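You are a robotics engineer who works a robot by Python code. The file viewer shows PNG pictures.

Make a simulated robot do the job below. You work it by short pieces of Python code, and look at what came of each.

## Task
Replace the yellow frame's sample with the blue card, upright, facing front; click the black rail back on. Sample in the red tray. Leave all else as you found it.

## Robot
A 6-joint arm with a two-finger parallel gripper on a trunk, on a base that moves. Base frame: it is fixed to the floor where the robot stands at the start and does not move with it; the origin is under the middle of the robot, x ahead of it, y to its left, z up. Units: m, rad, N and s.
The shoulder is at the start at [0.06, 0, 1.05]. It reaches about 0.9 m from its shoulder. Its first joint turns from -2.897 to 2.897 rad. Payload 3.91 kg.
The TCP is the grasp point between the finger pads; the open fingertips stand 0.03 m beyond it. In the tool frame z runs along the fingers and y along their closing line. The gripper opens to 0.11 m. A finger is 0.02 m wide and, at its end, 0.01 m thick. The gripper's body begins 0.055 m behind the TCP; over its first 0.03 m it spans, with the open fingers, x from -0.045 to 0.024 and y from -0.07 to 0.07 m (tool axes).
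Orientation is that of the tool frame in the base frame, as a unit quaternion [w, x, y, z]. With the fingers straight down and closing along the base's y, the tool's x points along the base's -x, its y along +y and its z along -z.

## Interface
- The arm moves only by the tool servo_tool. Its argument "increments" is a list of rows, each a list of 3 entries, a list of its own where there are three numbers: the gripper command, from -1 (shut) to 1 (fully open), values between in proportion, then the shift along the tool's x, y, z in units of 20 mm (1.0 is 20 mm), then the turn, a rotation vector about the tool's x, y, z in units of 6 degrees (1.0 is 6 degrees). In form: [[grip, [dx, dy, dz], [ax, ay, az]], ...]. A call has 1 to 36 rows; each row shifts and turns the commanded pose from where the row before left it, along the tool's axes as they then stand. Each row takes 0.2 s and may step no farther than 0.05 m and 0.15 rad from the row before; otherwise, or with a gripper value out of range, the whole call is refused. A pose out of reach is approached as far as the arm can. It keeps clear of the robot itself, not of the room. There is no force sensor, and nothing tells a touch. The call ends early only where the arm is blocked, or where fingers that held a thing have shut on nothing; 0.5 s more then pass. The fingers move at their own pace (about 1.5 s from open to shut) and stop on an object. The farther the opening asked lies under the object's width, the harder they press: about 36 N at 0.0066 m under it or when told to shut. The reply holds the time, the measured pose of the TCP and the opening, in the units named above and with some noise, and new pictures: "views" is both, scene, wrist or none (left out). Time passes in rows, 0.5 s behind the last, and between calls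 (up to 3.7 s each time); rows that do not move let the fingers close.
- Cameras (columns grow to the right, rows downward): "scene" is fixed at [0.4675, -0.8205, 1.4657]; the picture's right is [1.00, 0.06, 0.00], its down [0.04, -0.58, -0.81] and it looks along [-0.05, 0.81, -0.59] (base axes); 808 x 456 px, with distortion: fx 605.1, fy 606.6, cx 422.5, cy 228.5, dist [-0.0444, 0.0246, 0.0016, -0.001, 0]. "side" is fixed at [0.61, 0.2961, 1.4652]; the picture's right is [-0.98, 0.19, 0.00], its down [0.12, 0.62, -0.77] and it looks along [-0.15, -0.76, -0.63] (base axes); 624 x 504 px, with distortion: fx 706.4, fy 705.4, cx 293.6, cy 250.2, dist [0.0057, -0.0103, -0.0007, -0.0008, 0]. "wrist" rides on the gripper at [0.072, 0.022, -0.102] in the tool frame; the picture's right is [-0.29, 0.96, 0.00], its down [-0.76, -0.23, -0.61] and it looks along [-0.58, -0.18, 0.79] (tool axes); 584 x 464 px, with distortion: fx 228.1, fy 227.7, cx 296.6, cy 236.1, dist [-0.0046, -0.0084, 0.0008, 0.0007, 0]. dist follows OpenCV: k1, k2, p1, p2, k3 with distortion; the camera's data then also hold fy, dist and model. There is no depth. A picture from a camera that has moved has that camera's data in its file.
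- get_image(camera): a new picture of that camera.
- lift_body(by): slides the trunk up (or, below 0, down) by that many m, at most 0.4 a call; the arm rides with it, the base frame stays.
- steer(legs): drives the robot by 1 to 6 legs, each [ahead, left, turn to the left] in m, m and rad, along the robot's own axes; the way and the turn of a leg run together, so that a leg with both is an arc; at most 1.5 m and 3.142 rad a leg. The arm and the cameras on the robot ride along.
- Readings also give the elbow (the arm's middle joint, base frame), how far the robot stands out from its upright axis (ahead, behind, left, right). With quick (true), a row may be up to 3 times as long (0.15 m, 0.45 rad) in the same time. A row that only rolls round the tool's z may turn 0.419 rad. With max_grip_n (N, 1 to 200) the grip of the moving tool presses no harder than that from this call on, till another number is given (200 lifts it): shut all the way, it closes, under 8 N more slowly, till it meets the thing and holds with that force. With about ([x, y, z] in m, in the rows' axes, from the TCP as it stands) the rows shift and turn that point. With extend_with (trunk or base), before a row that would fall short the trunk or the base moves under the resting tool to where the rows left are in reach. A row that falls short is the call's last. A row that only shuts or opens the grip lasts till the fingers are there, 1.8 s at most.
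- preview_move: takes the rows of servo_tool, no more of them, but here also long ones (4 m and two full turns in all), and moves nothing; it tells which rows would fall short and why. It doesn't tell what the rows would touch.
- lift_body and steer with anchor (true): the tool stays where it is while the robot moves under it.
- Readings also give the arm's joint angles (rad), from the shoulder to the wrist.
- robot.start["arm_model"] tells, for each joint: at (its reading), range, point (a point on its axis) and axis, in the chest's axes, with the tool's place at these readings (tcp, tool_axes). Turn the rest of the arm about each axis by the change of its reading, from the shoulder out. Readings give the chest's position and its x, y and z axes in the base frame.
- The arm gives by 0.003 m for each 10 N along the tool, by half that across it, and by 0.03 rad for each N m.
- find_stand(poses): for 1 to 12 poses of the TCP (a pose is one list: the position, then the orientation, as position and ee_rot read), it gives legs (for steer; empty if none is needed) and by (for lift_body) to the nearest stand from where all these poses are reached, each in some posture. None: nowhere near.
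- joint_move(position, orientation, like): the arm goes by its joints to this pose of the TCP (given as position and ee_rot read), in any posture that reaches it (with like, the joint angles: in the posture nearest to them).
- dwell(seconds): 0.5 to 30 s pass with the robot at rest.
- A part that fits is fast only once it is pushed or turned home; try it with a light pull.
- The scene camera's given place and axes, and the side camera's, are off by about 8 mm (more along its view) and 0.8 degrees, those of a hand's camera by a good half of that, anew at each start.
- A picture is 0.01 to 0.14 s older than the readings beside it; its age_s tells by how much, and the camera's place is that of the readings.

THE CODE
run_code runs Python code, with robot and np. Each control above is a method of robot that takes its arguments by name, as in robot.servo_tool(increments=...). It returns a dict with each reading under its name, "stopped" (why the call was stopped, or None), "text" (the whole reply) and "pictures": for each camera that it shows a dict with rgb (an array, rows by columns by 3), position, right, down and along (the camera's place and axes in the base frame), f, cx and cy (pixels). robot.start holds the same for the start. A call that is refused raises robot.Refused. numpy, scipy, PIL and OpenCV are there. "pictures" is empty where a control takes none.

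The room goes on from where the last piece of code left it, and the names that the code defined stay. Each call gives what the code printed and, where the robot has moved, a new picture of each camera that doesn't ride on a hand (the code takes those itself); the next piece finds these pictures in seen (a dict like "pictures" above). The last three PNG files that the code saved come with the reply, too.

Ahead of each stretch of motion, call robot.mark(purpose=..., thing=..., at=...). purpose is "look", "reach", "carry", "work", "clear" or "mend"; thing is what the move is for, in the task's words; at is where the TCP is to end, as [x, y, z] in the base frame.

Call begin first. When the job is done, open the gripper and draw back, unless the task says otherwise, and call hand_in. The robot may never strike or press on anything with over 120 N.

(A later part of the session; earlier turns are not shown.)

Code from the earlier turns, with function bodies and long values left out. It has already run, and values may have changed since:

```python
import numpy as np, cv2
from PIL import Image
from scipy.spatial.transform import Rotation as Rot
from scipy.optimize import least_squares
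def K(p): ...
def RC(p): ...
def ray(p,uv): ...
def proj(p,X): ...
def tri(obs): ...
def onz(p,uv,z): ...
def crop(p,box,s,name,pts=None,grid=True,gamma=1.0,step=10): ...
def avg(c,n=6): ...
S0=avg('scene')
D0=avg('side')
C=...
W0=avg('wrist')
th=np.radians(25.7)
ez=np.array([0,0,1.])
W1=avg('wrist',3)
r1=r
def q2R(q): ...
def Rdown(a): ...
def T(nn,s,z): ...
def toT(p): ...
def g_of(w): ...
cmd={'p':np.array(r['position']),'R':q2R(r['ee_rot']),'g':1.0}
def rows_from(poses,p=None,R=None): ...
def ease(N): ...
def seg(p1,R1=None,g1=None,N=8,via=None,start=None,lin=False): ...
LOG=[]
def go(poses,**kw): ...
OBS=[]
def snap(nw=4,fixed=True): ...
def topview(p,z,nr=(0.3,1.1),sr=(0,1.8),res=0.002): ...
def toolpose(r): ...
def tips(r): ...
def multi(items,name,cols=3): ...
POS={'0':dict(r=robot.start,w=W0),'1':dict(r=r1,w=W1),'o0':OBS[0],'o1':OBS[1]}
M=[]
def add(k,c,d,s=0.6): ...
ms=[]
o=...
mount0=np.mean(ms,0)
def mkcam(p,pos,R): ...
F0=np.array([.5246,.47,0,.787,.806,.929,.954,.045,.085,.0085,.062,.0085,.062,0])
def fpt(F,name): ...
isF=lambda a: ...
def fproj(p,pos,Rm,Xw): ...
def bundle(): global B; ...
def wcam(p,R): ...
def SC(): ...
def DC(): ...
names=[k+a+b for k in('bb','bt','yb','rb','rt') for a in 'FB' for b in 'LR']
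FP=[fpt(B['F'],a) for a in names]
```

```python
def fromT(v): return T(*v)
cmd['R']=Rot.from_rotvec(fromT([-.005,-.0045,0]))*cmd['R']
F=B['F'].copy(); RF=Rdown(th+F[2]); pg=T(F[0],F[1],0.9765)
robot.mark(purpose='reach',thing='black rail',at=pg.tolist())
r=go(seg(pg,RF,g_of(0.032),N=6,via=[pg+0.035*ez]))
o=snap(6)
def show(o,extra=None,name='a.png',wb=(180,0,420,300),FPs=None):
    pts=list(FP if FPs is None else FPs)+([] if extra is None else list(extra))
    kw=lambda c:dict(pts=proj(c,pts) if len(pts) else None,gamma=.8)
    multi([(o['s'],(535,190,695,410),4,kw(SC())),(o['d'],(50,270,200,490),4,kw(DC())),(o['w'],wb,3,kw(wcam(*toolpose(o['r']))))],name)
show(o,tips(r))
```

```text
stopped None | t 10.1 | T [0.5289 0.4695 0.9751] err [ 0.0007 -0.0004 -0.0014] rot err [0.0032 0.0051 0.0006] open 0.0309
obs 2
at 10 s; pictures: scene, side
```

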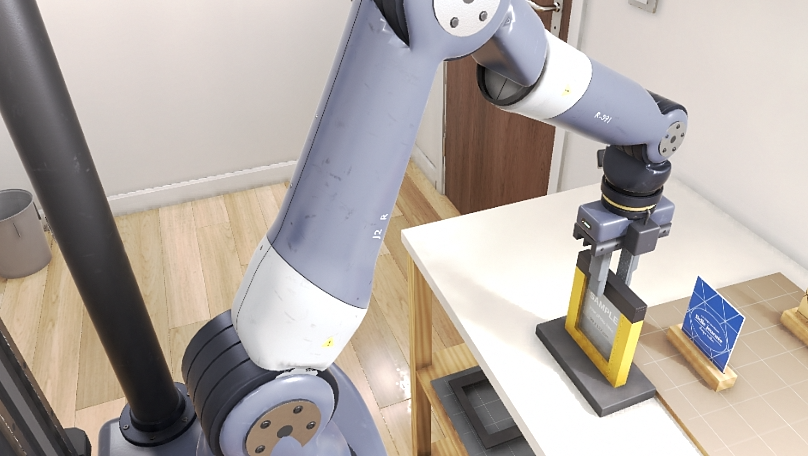

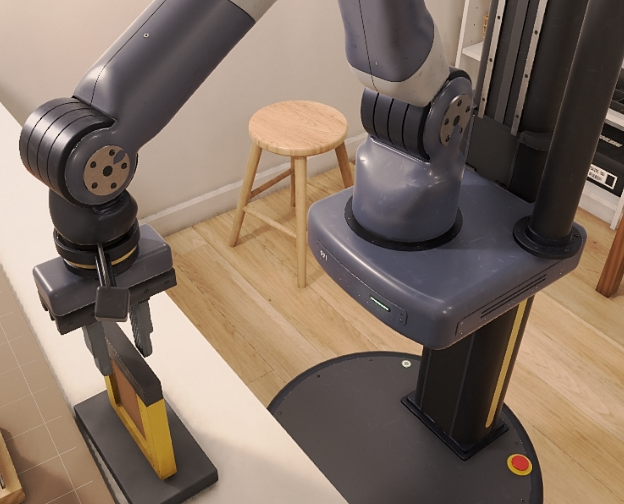

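View /workdir/runs/start0/a.png

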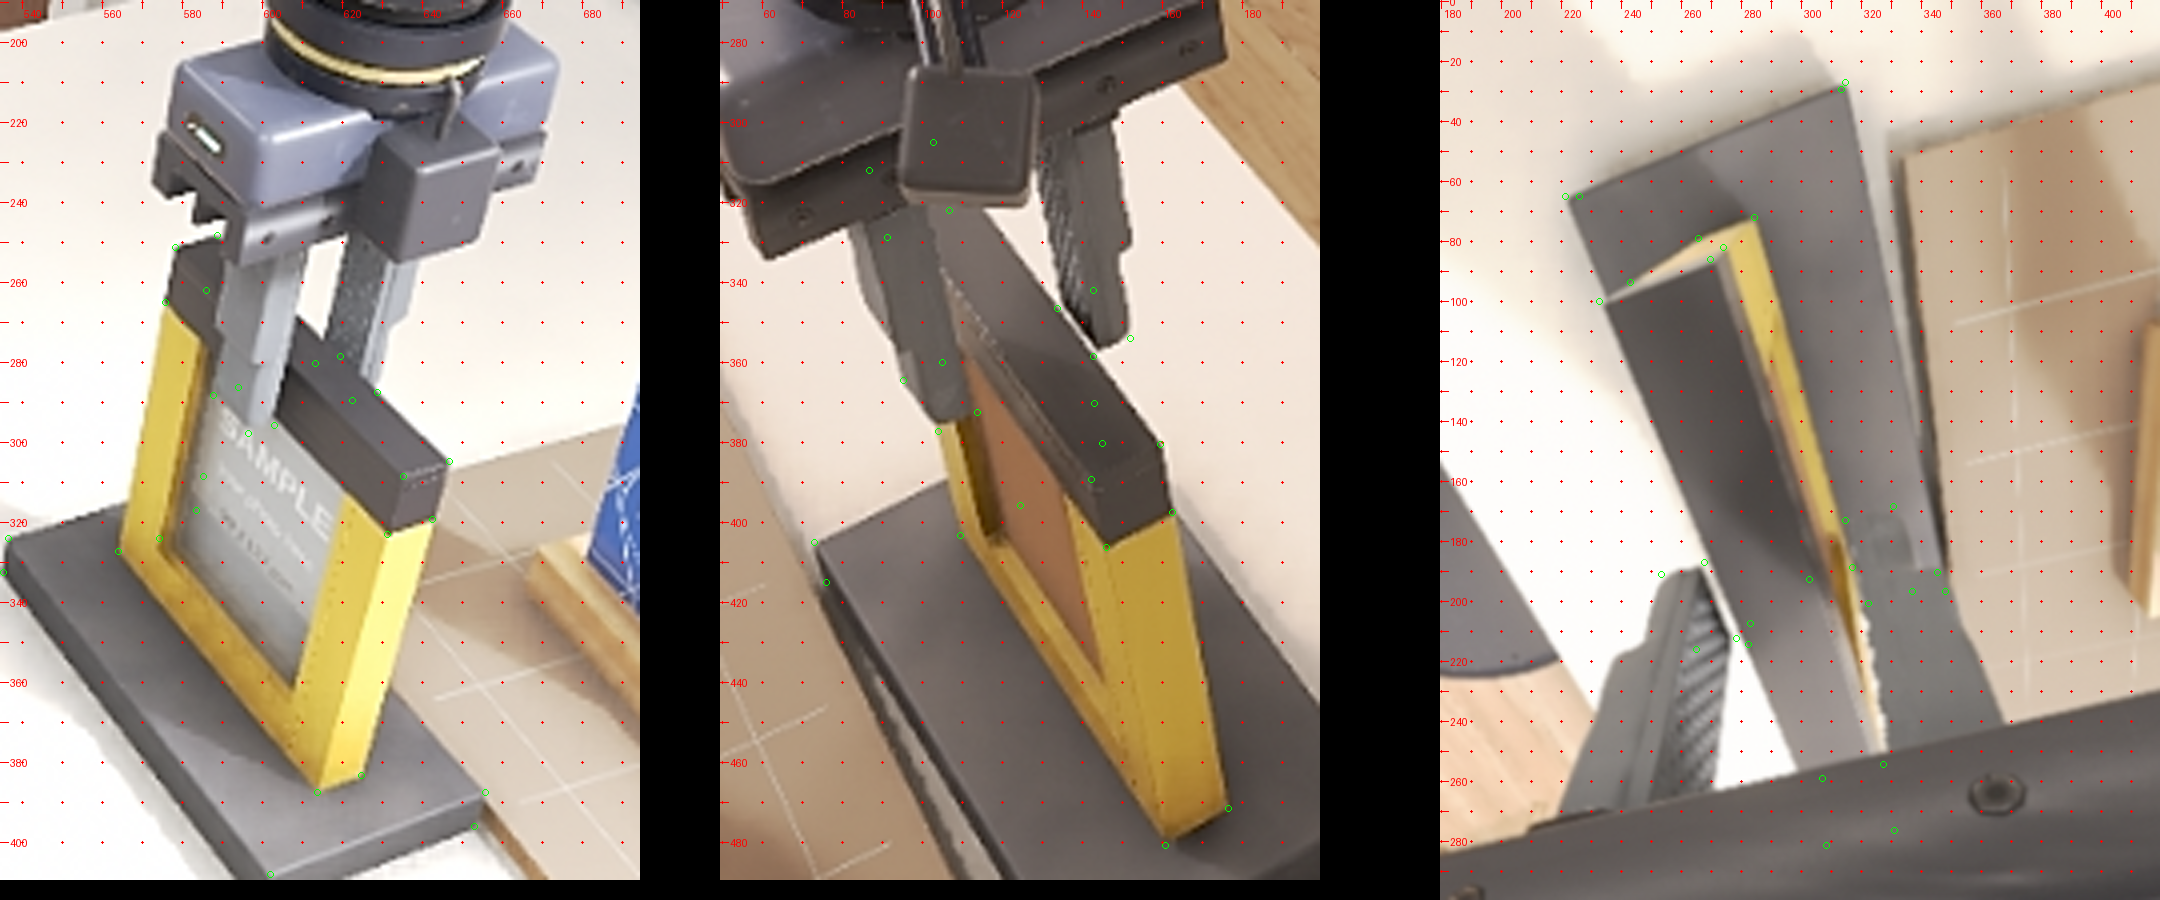

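```python
def bestpose(o):
    p1,R1=toolpose(o['r']);R2=Rot.from_matrix(RC(o['w']))*B['mn'][1].inv();R=Rot.concatenate([R1,R2]).mean();p2=o['w']['position']-R.apply(B['mn'][0])
    return (p1+p2)/2,R
def pr(p,R,s=''): print(s,toT(p),toT((R*RF.inv()).as_rotvec()))
pr(*toolpose(o['r']));pr(*bestpose(o))
def tips2(p,R,w): return p+R.apply([[sx*(.01+B['fing'][0]),sy*(w/2+B['fing'][1]),.03] for sy in(-1,1) for sx in(-1,1)])
crop(o['w'],(190,30,400,310),4,'w2.png',pts=proj(wcam(*bestpose(o)),FP+list(tips2(*bestpose(o),r['opening']))),gamma=.8)
```

```text
[0.5289 0.4695 0.9751] [0.0032 0.0051 0.0006]
 [0.5291 0.4694 0.9755] [ 0.0037  0.0048 -0.0007]
at 10 s; pictures: w2.png
```

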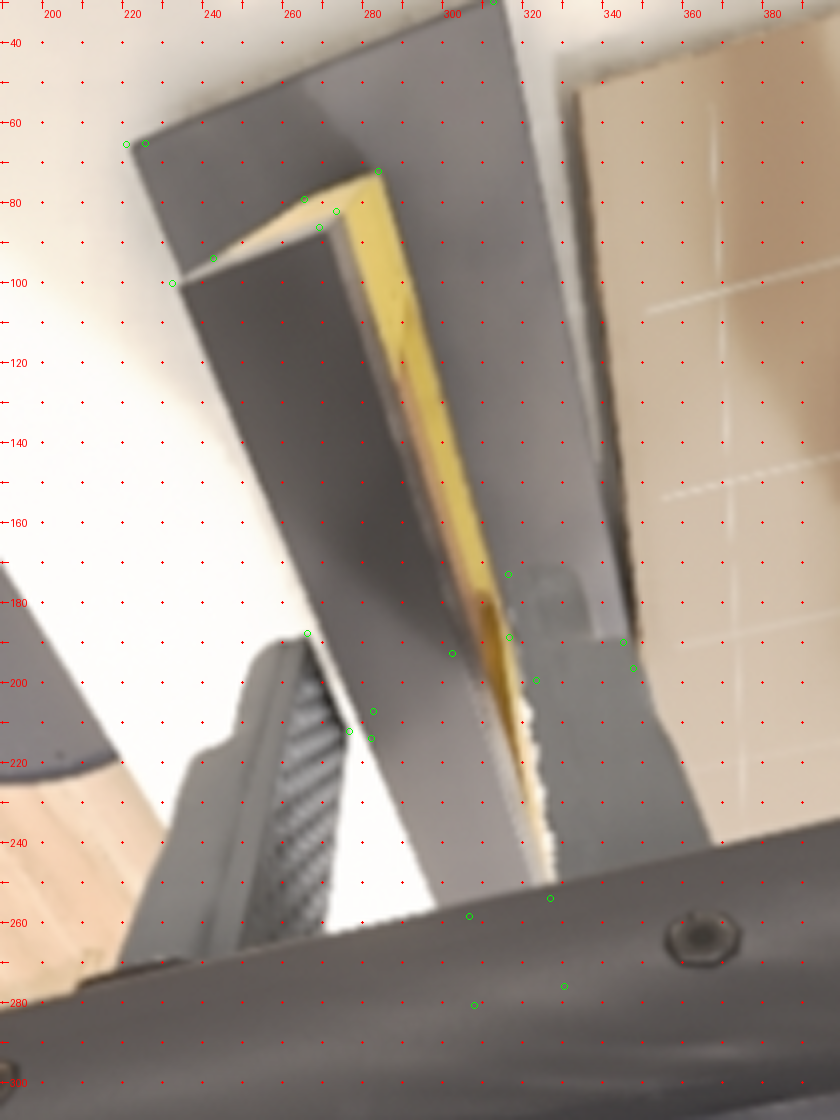

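```python
robot.mark(purpose='reach',thing='black rail',at=pg.tolist())
r=go([(cmd['p'],cmd['R'],-1.0)],max_grip_n=35)
o=snap(6); oRail0=o; pr(*bestpose(o))
robot.mark(purpose='work',thing='black rail',at=(pg+0.015*ez).tolist())
r=go(seg(pg+0.015*ez,N=6))
o=snap(6); pr(*bestpose(o))
multi([(oRail0['w'],(190,30,400,310),3,dict(gamma=.8)),(o['w'],(190,30,400,310),3,dict(gamma=.8))],'b.png',2)
multi([(o['s'],(525,220,685,425),5,dict(pts=proj(SC(),FP),gamma=.8)),(o['d'],(60,299,220,504),5,dict(pts=proj(DC(),FP),gamma=.8))],'a.png',2)
```

```text
stopped None | t 10.7 | T [0.5278 0.4699 0.9745] err [-0.0004  0.     -0.002 ] rot err [0.0032 0.0051 0.0006] open 0.0171
obs 3
 [0.5287 0.4701 0.9753] [ 0.0029  0.0049 -0.0001]
stopped None | t 12.3 | T [0.5286 0.4692 0.9909] err [ 0.0004 -0.0007 -0.0006] rot err [0.0032 0.0051 0.0006] open 0.0171
obs 4
 [0.5293 0.4685 0.9911] [ 0.0028  0.0043 -0.    ]
at 12 s; pictures: scene, side, b.png, a.png
```

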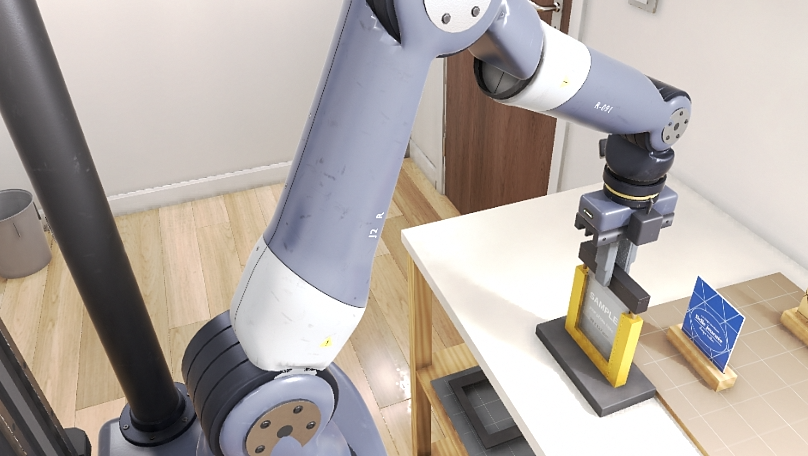

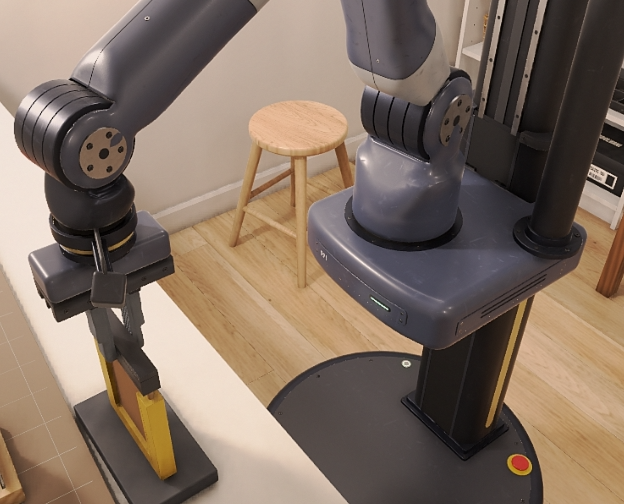

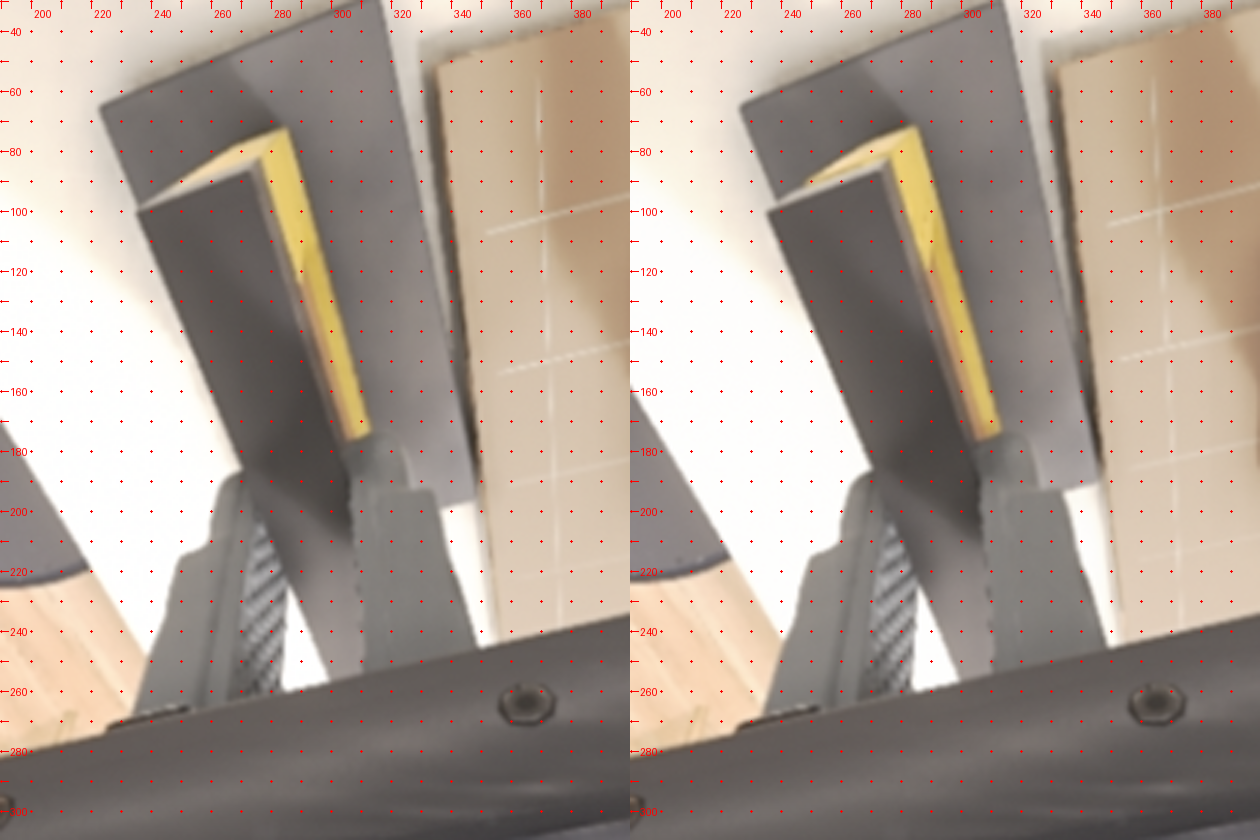

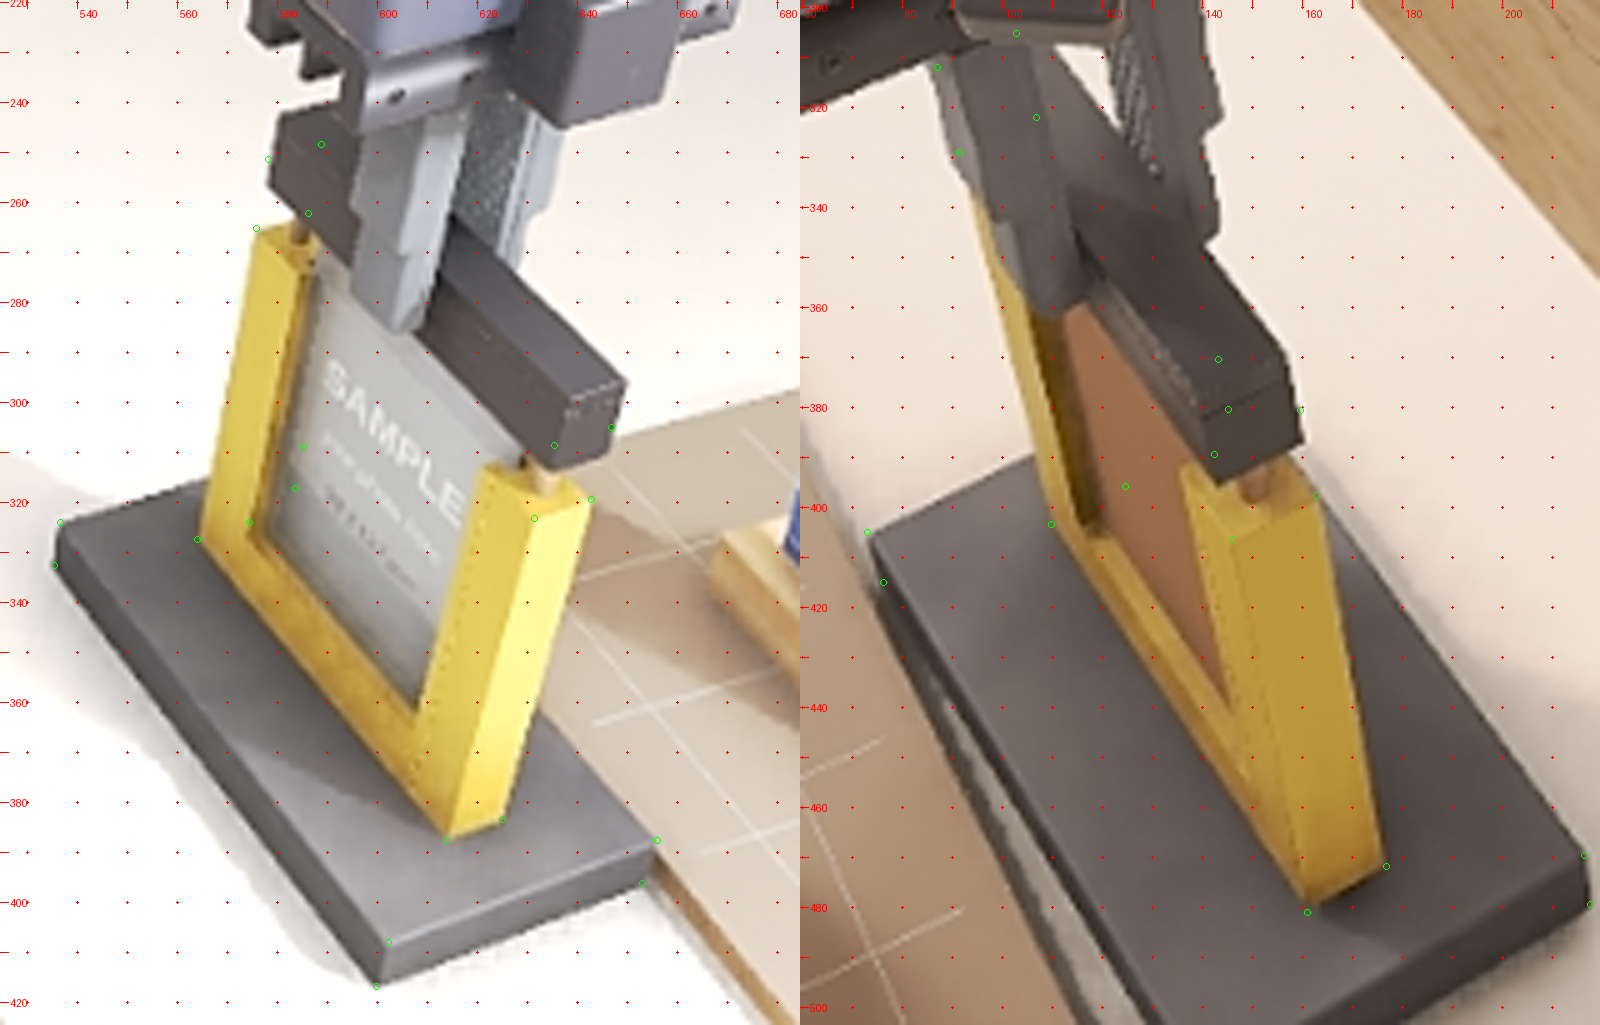

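```python
robot.mark(purpose='carry',thing='black rail',at=(pg+0.05*ez).tolist())
r=go(seg(pg+0.05*ez,N=4))
o=snap(6); pr(*bestpose(o))
multi([(o['s'],(565,215,665,340),8,dict(gamma=.8)),(o['d'],(75,290,175,415),8,dict(gamma=.7))],'a.png',2)
crop(o['w'],(190,30,400,310),4,'w.png')
```

```text
stopped None | t 13.6 | T [0.5268 0.4706 1.0252] err [-0.0014  0.0007 -0.0013] rot err [0.0032 0.0051 0.0006] open 0.0171
obs 5
 [0.5276 0.4704 1.0256] [ 0.0022  0.0054 -0.0012]
at 14 s; pictures: scene, side, a.png, w.png
```

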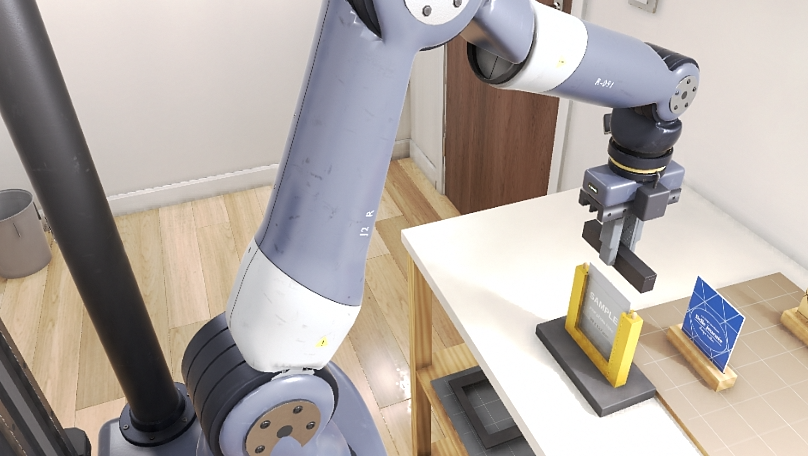

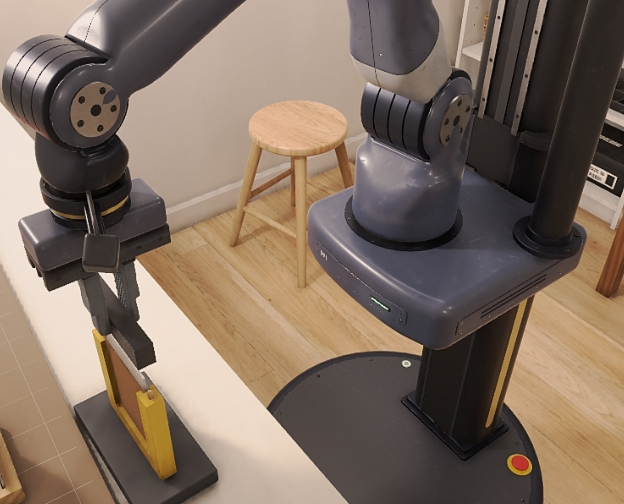

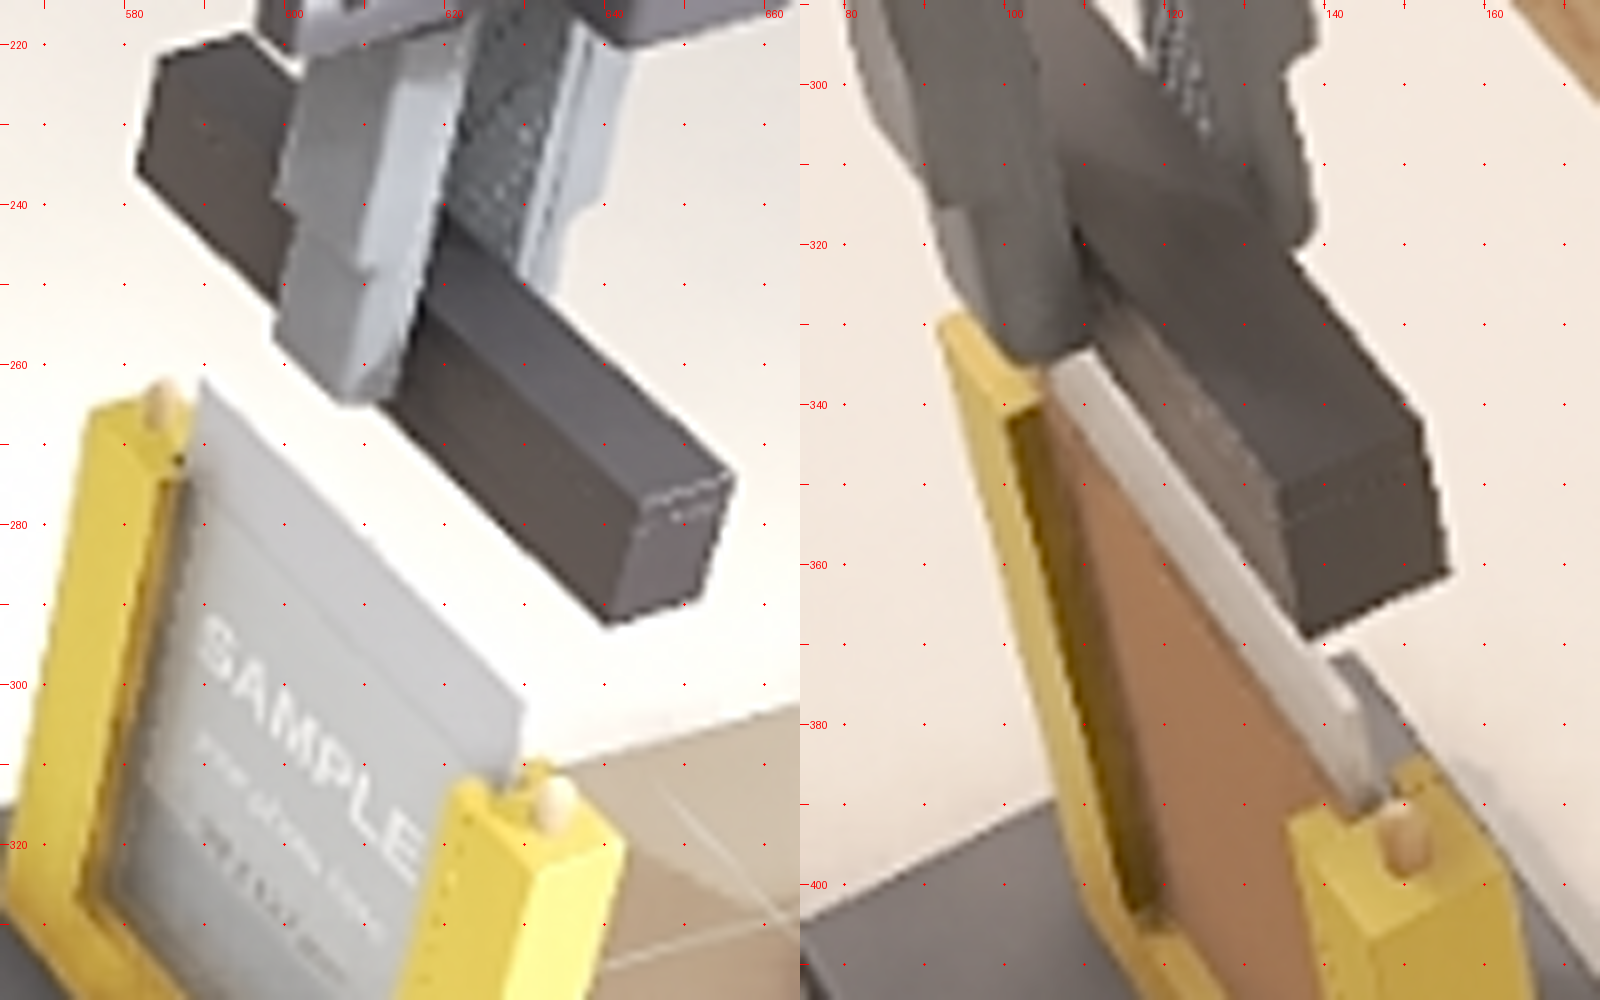

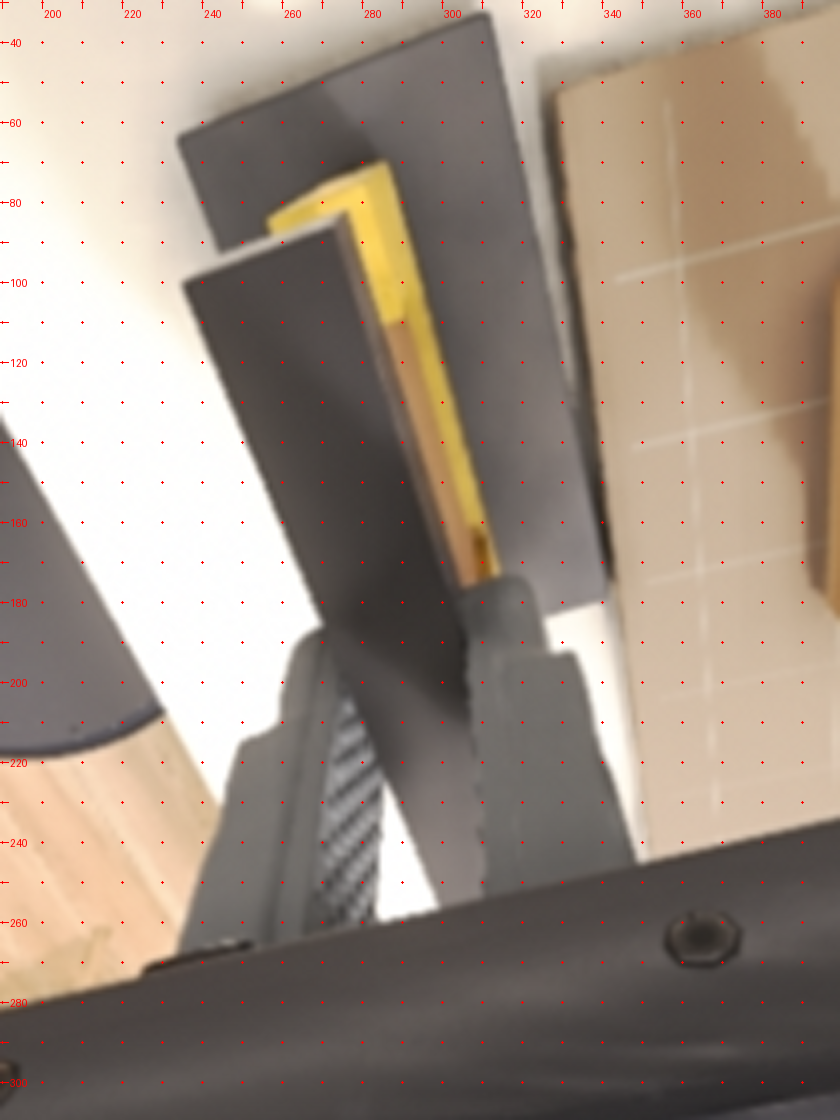

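```python
park=T(0.47,0.75,0.8375)
path=seg(park+0.012*ez,N=14,via=[T(0.49,0.70,1.07),T(0.47,0.75,1.05)])
print(np.array([toT(p[0]) for p in path]))
print(robot.preview_move(increments=rows_from(path))['text'])
robot.mark(purpose='carry',thing='black rail',at=park.tolist())
r=go(path[:8])
o=snap(6); crop(o['w'],(0,0,584,464),2,'w.png',grid=False)
multi([(o['s'],(565,250,655,340),10,dict(gamma=1.2)),(o['d'],(85,315,175,415),10,dict(gamma=.8))],'a.png',2)
```

```text
[[0.5243 0.493  1.0308]
 [0.5188 0.5253 1.0362]
 [0.5121 0.5627 1.0415]
 [0.5049 0.6011 1.045 ]
 [0.4976 0.6376 1.0451]
 [0.4908 0.6698 1.0403]
 [0.4848 0.6962 1.0295]
 [0.4798 0.7166 1.0122]
 [0.4759 0.7311 0.9888]
 [0.4731 0.7406 0.9602]
 [0.4714 0.7461 0.9287]
 [0.4704 0.7488 0.8973]
 [0.4701 0.7498 0.8696]
 [0.47   0.75   0.8495]]
every row is in reach
stopped None | t 16.1 | T [0.4785 0.7177 1.0106] err [-0.0013  0.0011 -0.0016] rot err [0.0032 0.0051 0.0006] open 0.0171
obs 6
at 16 s; pictures: scene, side, w.png, a.png
```

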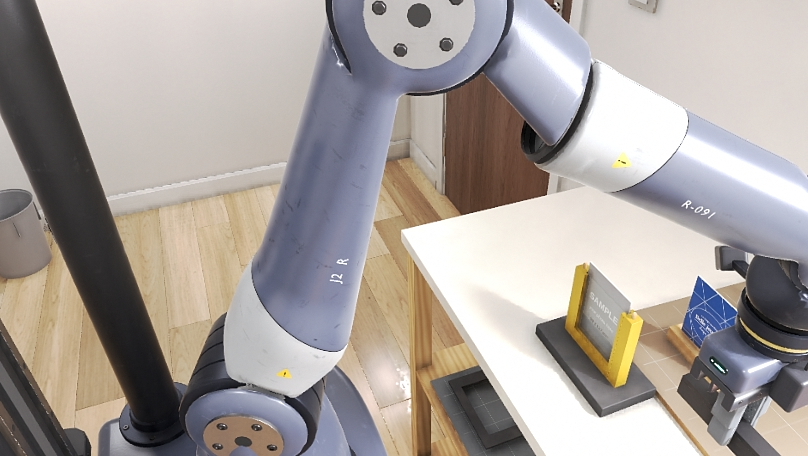

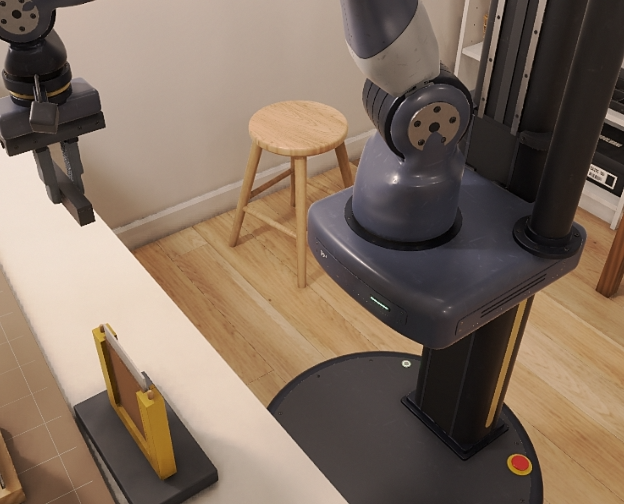

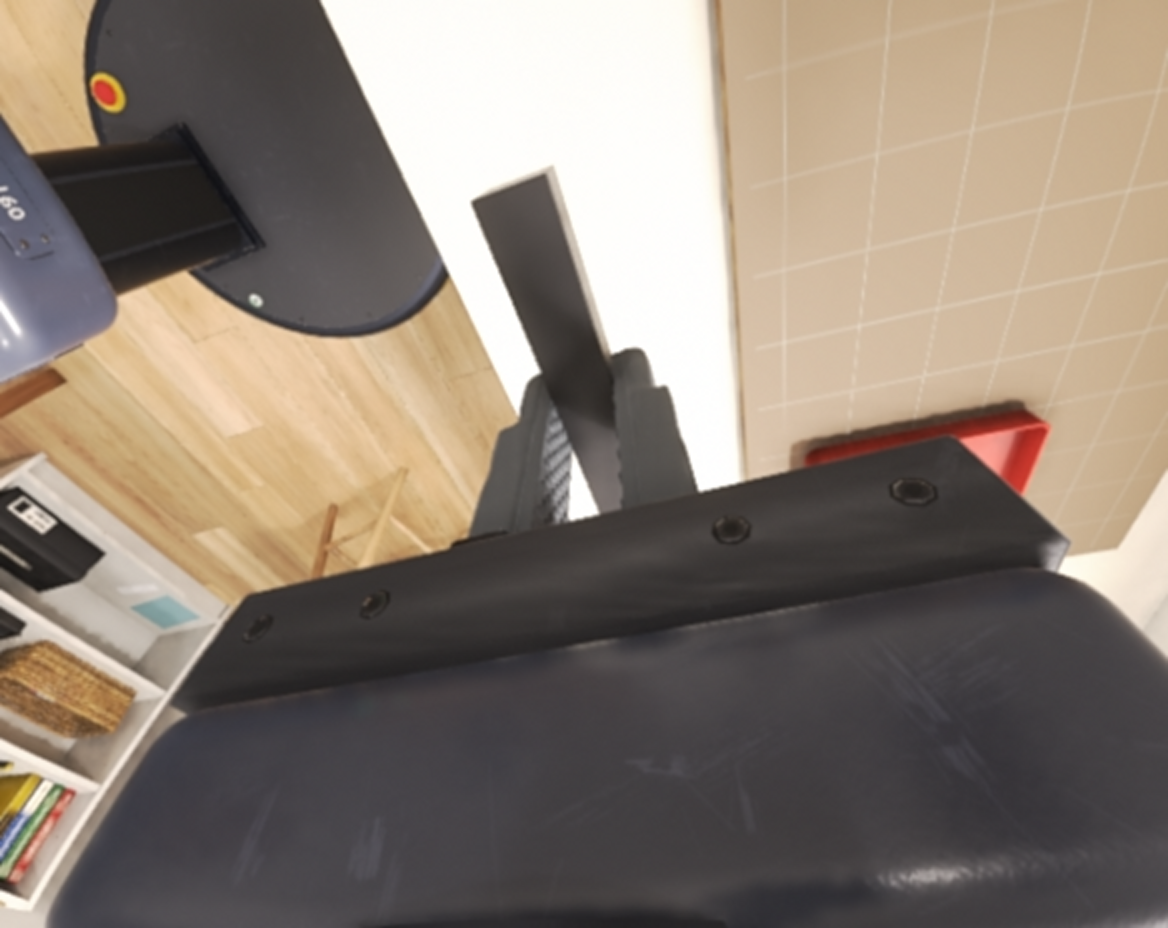

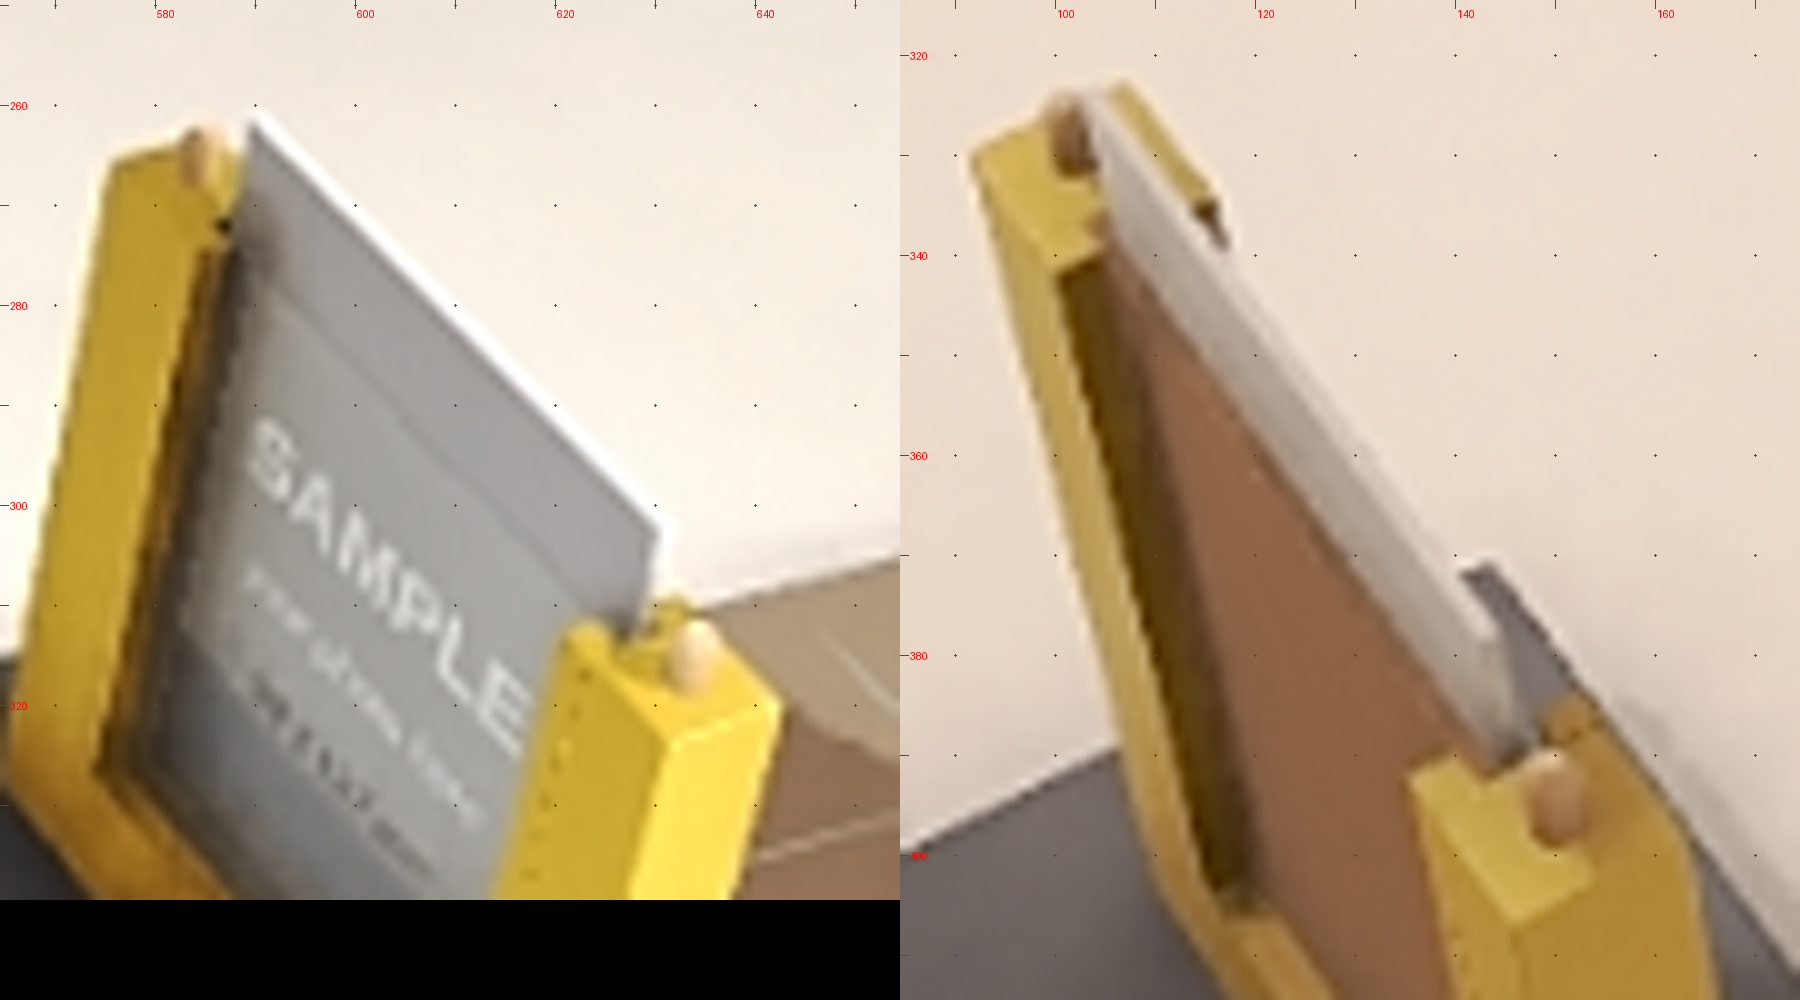

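```python
o=OBS[6]; wc=wcam(*bestpose(o))
crop(o['w'],(380,180,584,290),6,'w.png')
for z in (0.808,0.83): print(z,[toT(onz(wc,uv,z)) for uv in [(403,227),(524,210),(511,247),(512,205),(558,274)]])
for nme,a,b in [('sTL',(589.5,261),(144.3,378)),('sTR',(630.5,302.3),(104.5,323.3)),('pegL',(585.2,263.5),(150,392)),('pegR',(634.5,313.5),(101,326))]:
    Xx,e=tri([(SC(),a),(DC(),b)]);print(nme,toT(Xx),e)
```

```text
0.808 [array([0.6034, 0.9142, 0.808 ]), array([0.7895, 0.9387, 0.808 ]), array([0.7884, 1.0194, 0.808 ]), array([0.7684, 0.9225, 0.808 ]), array([0.9016, 1.131 , 0.808 ])]
0.83 [array([0.596 , 0.8954, 0.83  ]), array([0.7688, 0.9181, 0.83  ]), array([0.7677, 0.9931, 0.83  ]), array([0.7492, 0.9031, 0.83  ]), array([0.8729, 1.0967, 0.83  ])]
sTL [0.5278 0.4251 0.9583] [0. 0.]
sTR [0.5271 0.5139 0.9579] [0.0002 0.0002]
pegL [0.5284 0.4163 0.9472] [0.0003 0.0003]
pegR [0.5284 0.5237 0.9469] [0.0001 0.0001]
at 16 s; pictures: w.png
```

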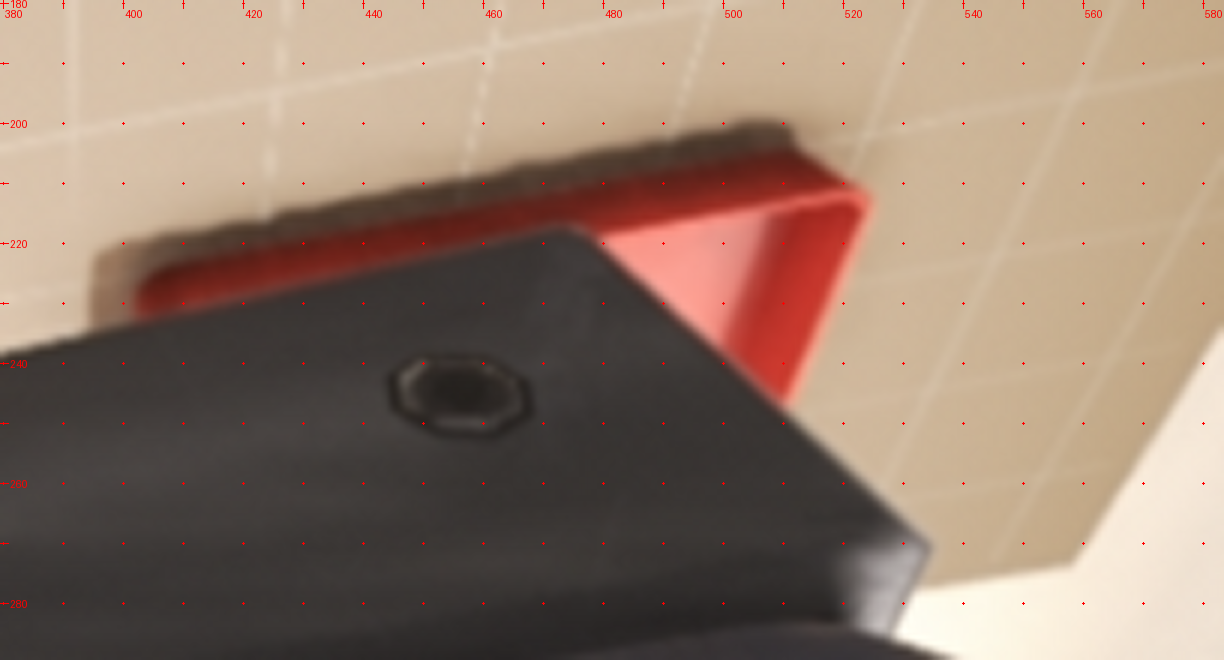

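```python
robot.mark(purpose='carry',thing='black rail',at=park.tolist())
r=go(path[8:]+[(park+0.005*ez,RF,-1),(park+0.002*ez,RF,-1),(park,RF,-1)])
o=snap(6); pr(*bestpose(o)); oPark0=o
multi([(oRail0['w'],(190,50,400,290),3),(o['w'],(190,50,400,290),3),(o['d'],(60,230,180,350),6)],'a.png',3)
```

```text
stopped None | t 18.2 | T [0.4706 0.7495 0.8346] err [ 0.0006 -0.0005 -0.0029] rot err [0.0032 0.0051 0.0006] open 0.0171
obs 7
 [0.4704 0.7496 0.8356] [0.0039 0.0047 0.0001]
at 18 s; pictures: scene, side
```

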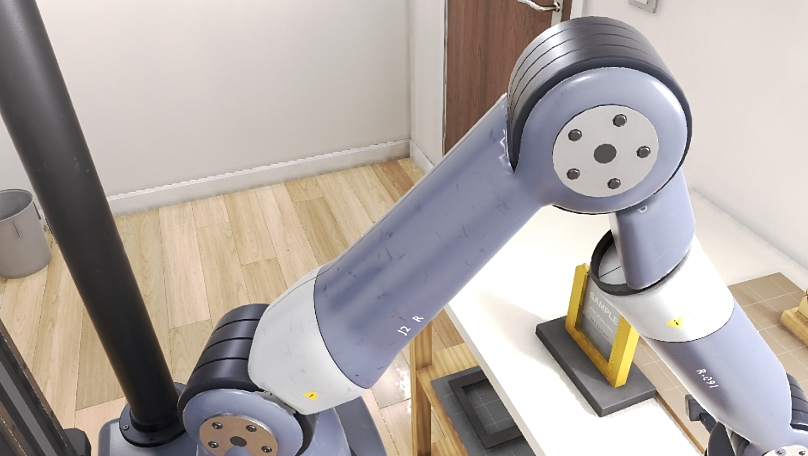

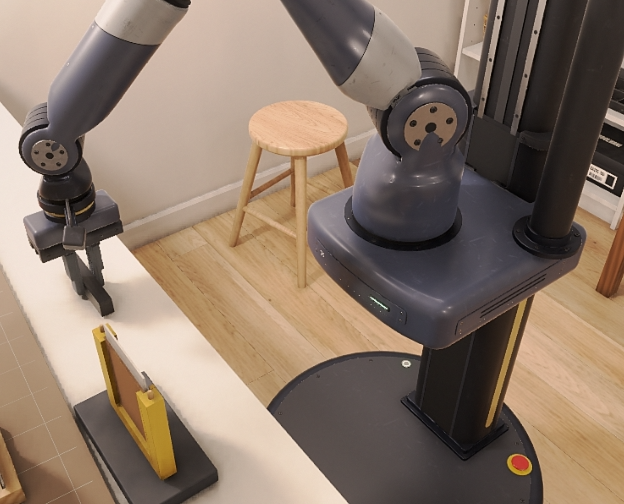

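View /workdir/runs/start0/a.png

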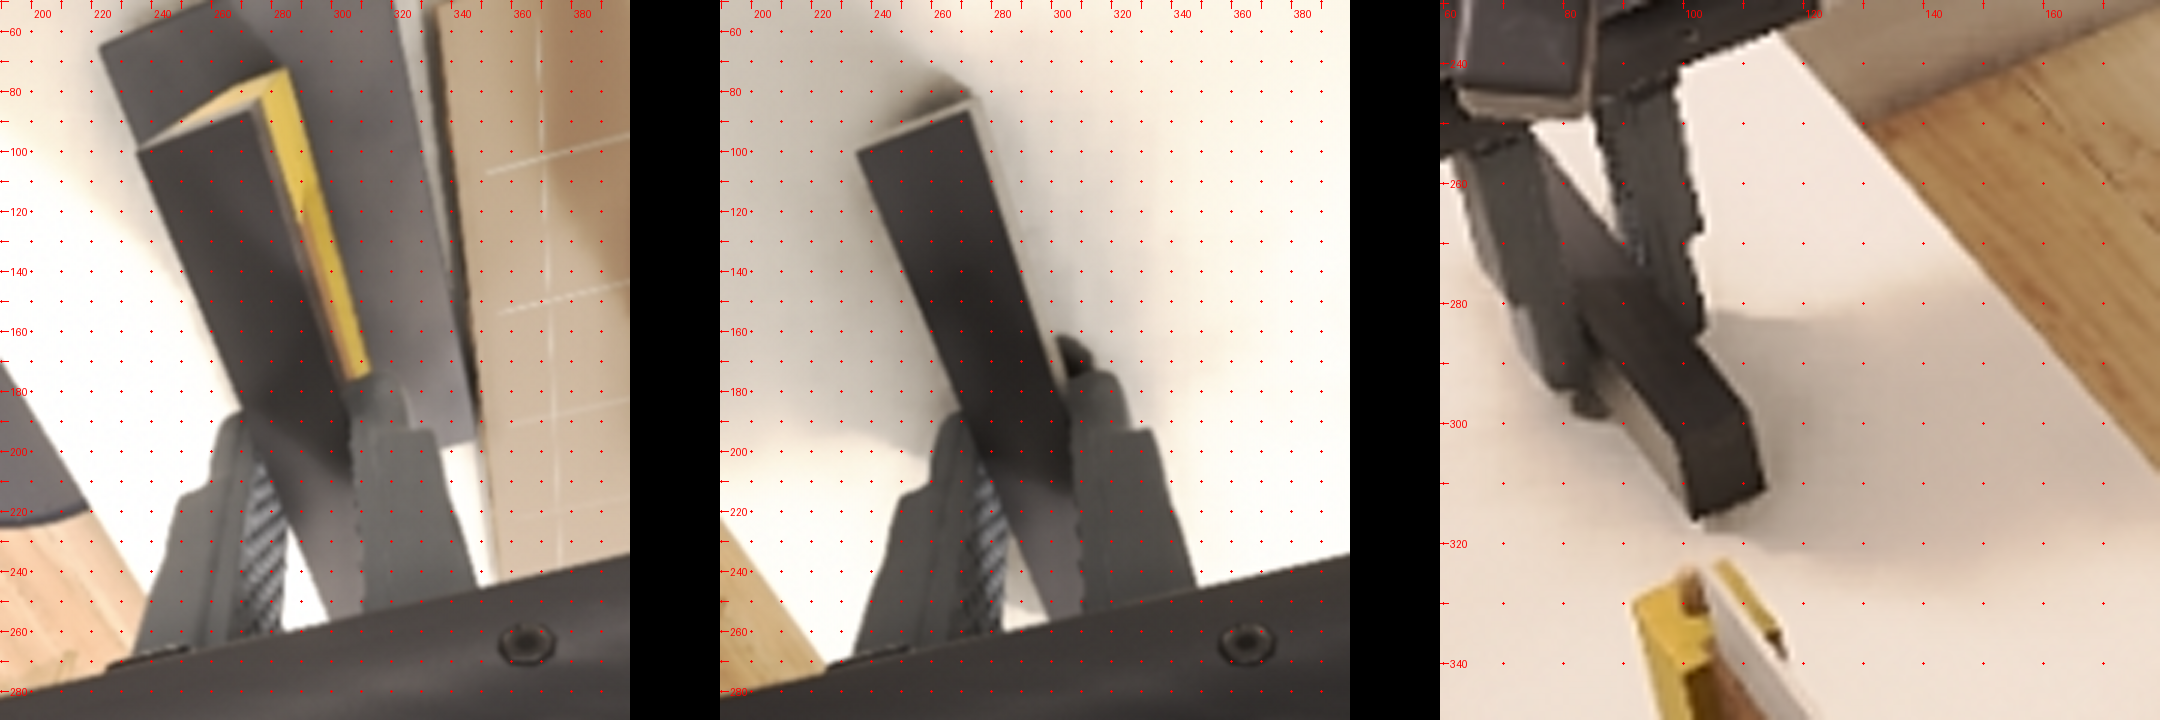

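```python
park=T(0.47,0.75,0.835)
robot.mark(purpose='carry',thing='black rail',at=park.tolist())
r=go(seg(park,N=2))
o=snap(6); pr(*bestpose(o)); oPark1=o
multi([(oPark0['d'],(70,270,130,330),10),(o['d'],(70,270,130,330),10),(oPark0['w'],(220,70,340,190),5),(o['w'],(220,70,340,190),5)],'a.png',2)
def shift(a,b,box,mode=cv2.MOTION_TRANSLATION):
    x0,y0,x1,y1=box
    g=lambda p:cv2.cvtColor(p['rgb'],cv2.COLOR_RGB2GRAY).astype(np.float32)
    Wm=np.array([[1,0,x0],[0,1,y0]],np.float32)
    cc,Wm=cv2.findTransformECC(g(a)[y0:y1,x0:x1],g(b),Wm,mode,(3,100,1e-6),None,1)
    return Wm[:,2]-[x0,y0],round(cc,3)
print(shift(oPark0['d'],o['d'],(85,295,120,320)),shift(oPark0['d'],o['d'],(25,200,110,262)))
```

```text
stopped None | t 18.8 | T [0.4707 0.7494 0.835 ] err [ 0.0007 -0.0006  0.    ] rot err [0.0032 0.0051 0.0006] open 0.0171
obs 8
 [0.4712 0.7495 0.8343] [0.0029 0.0052 0.0002]
(array([-0.3124,  0.0409]), 0.995) (array([-0.1211,  0.3102]), 0.994)
at 19 s; pictures: scene, side, a.png
```

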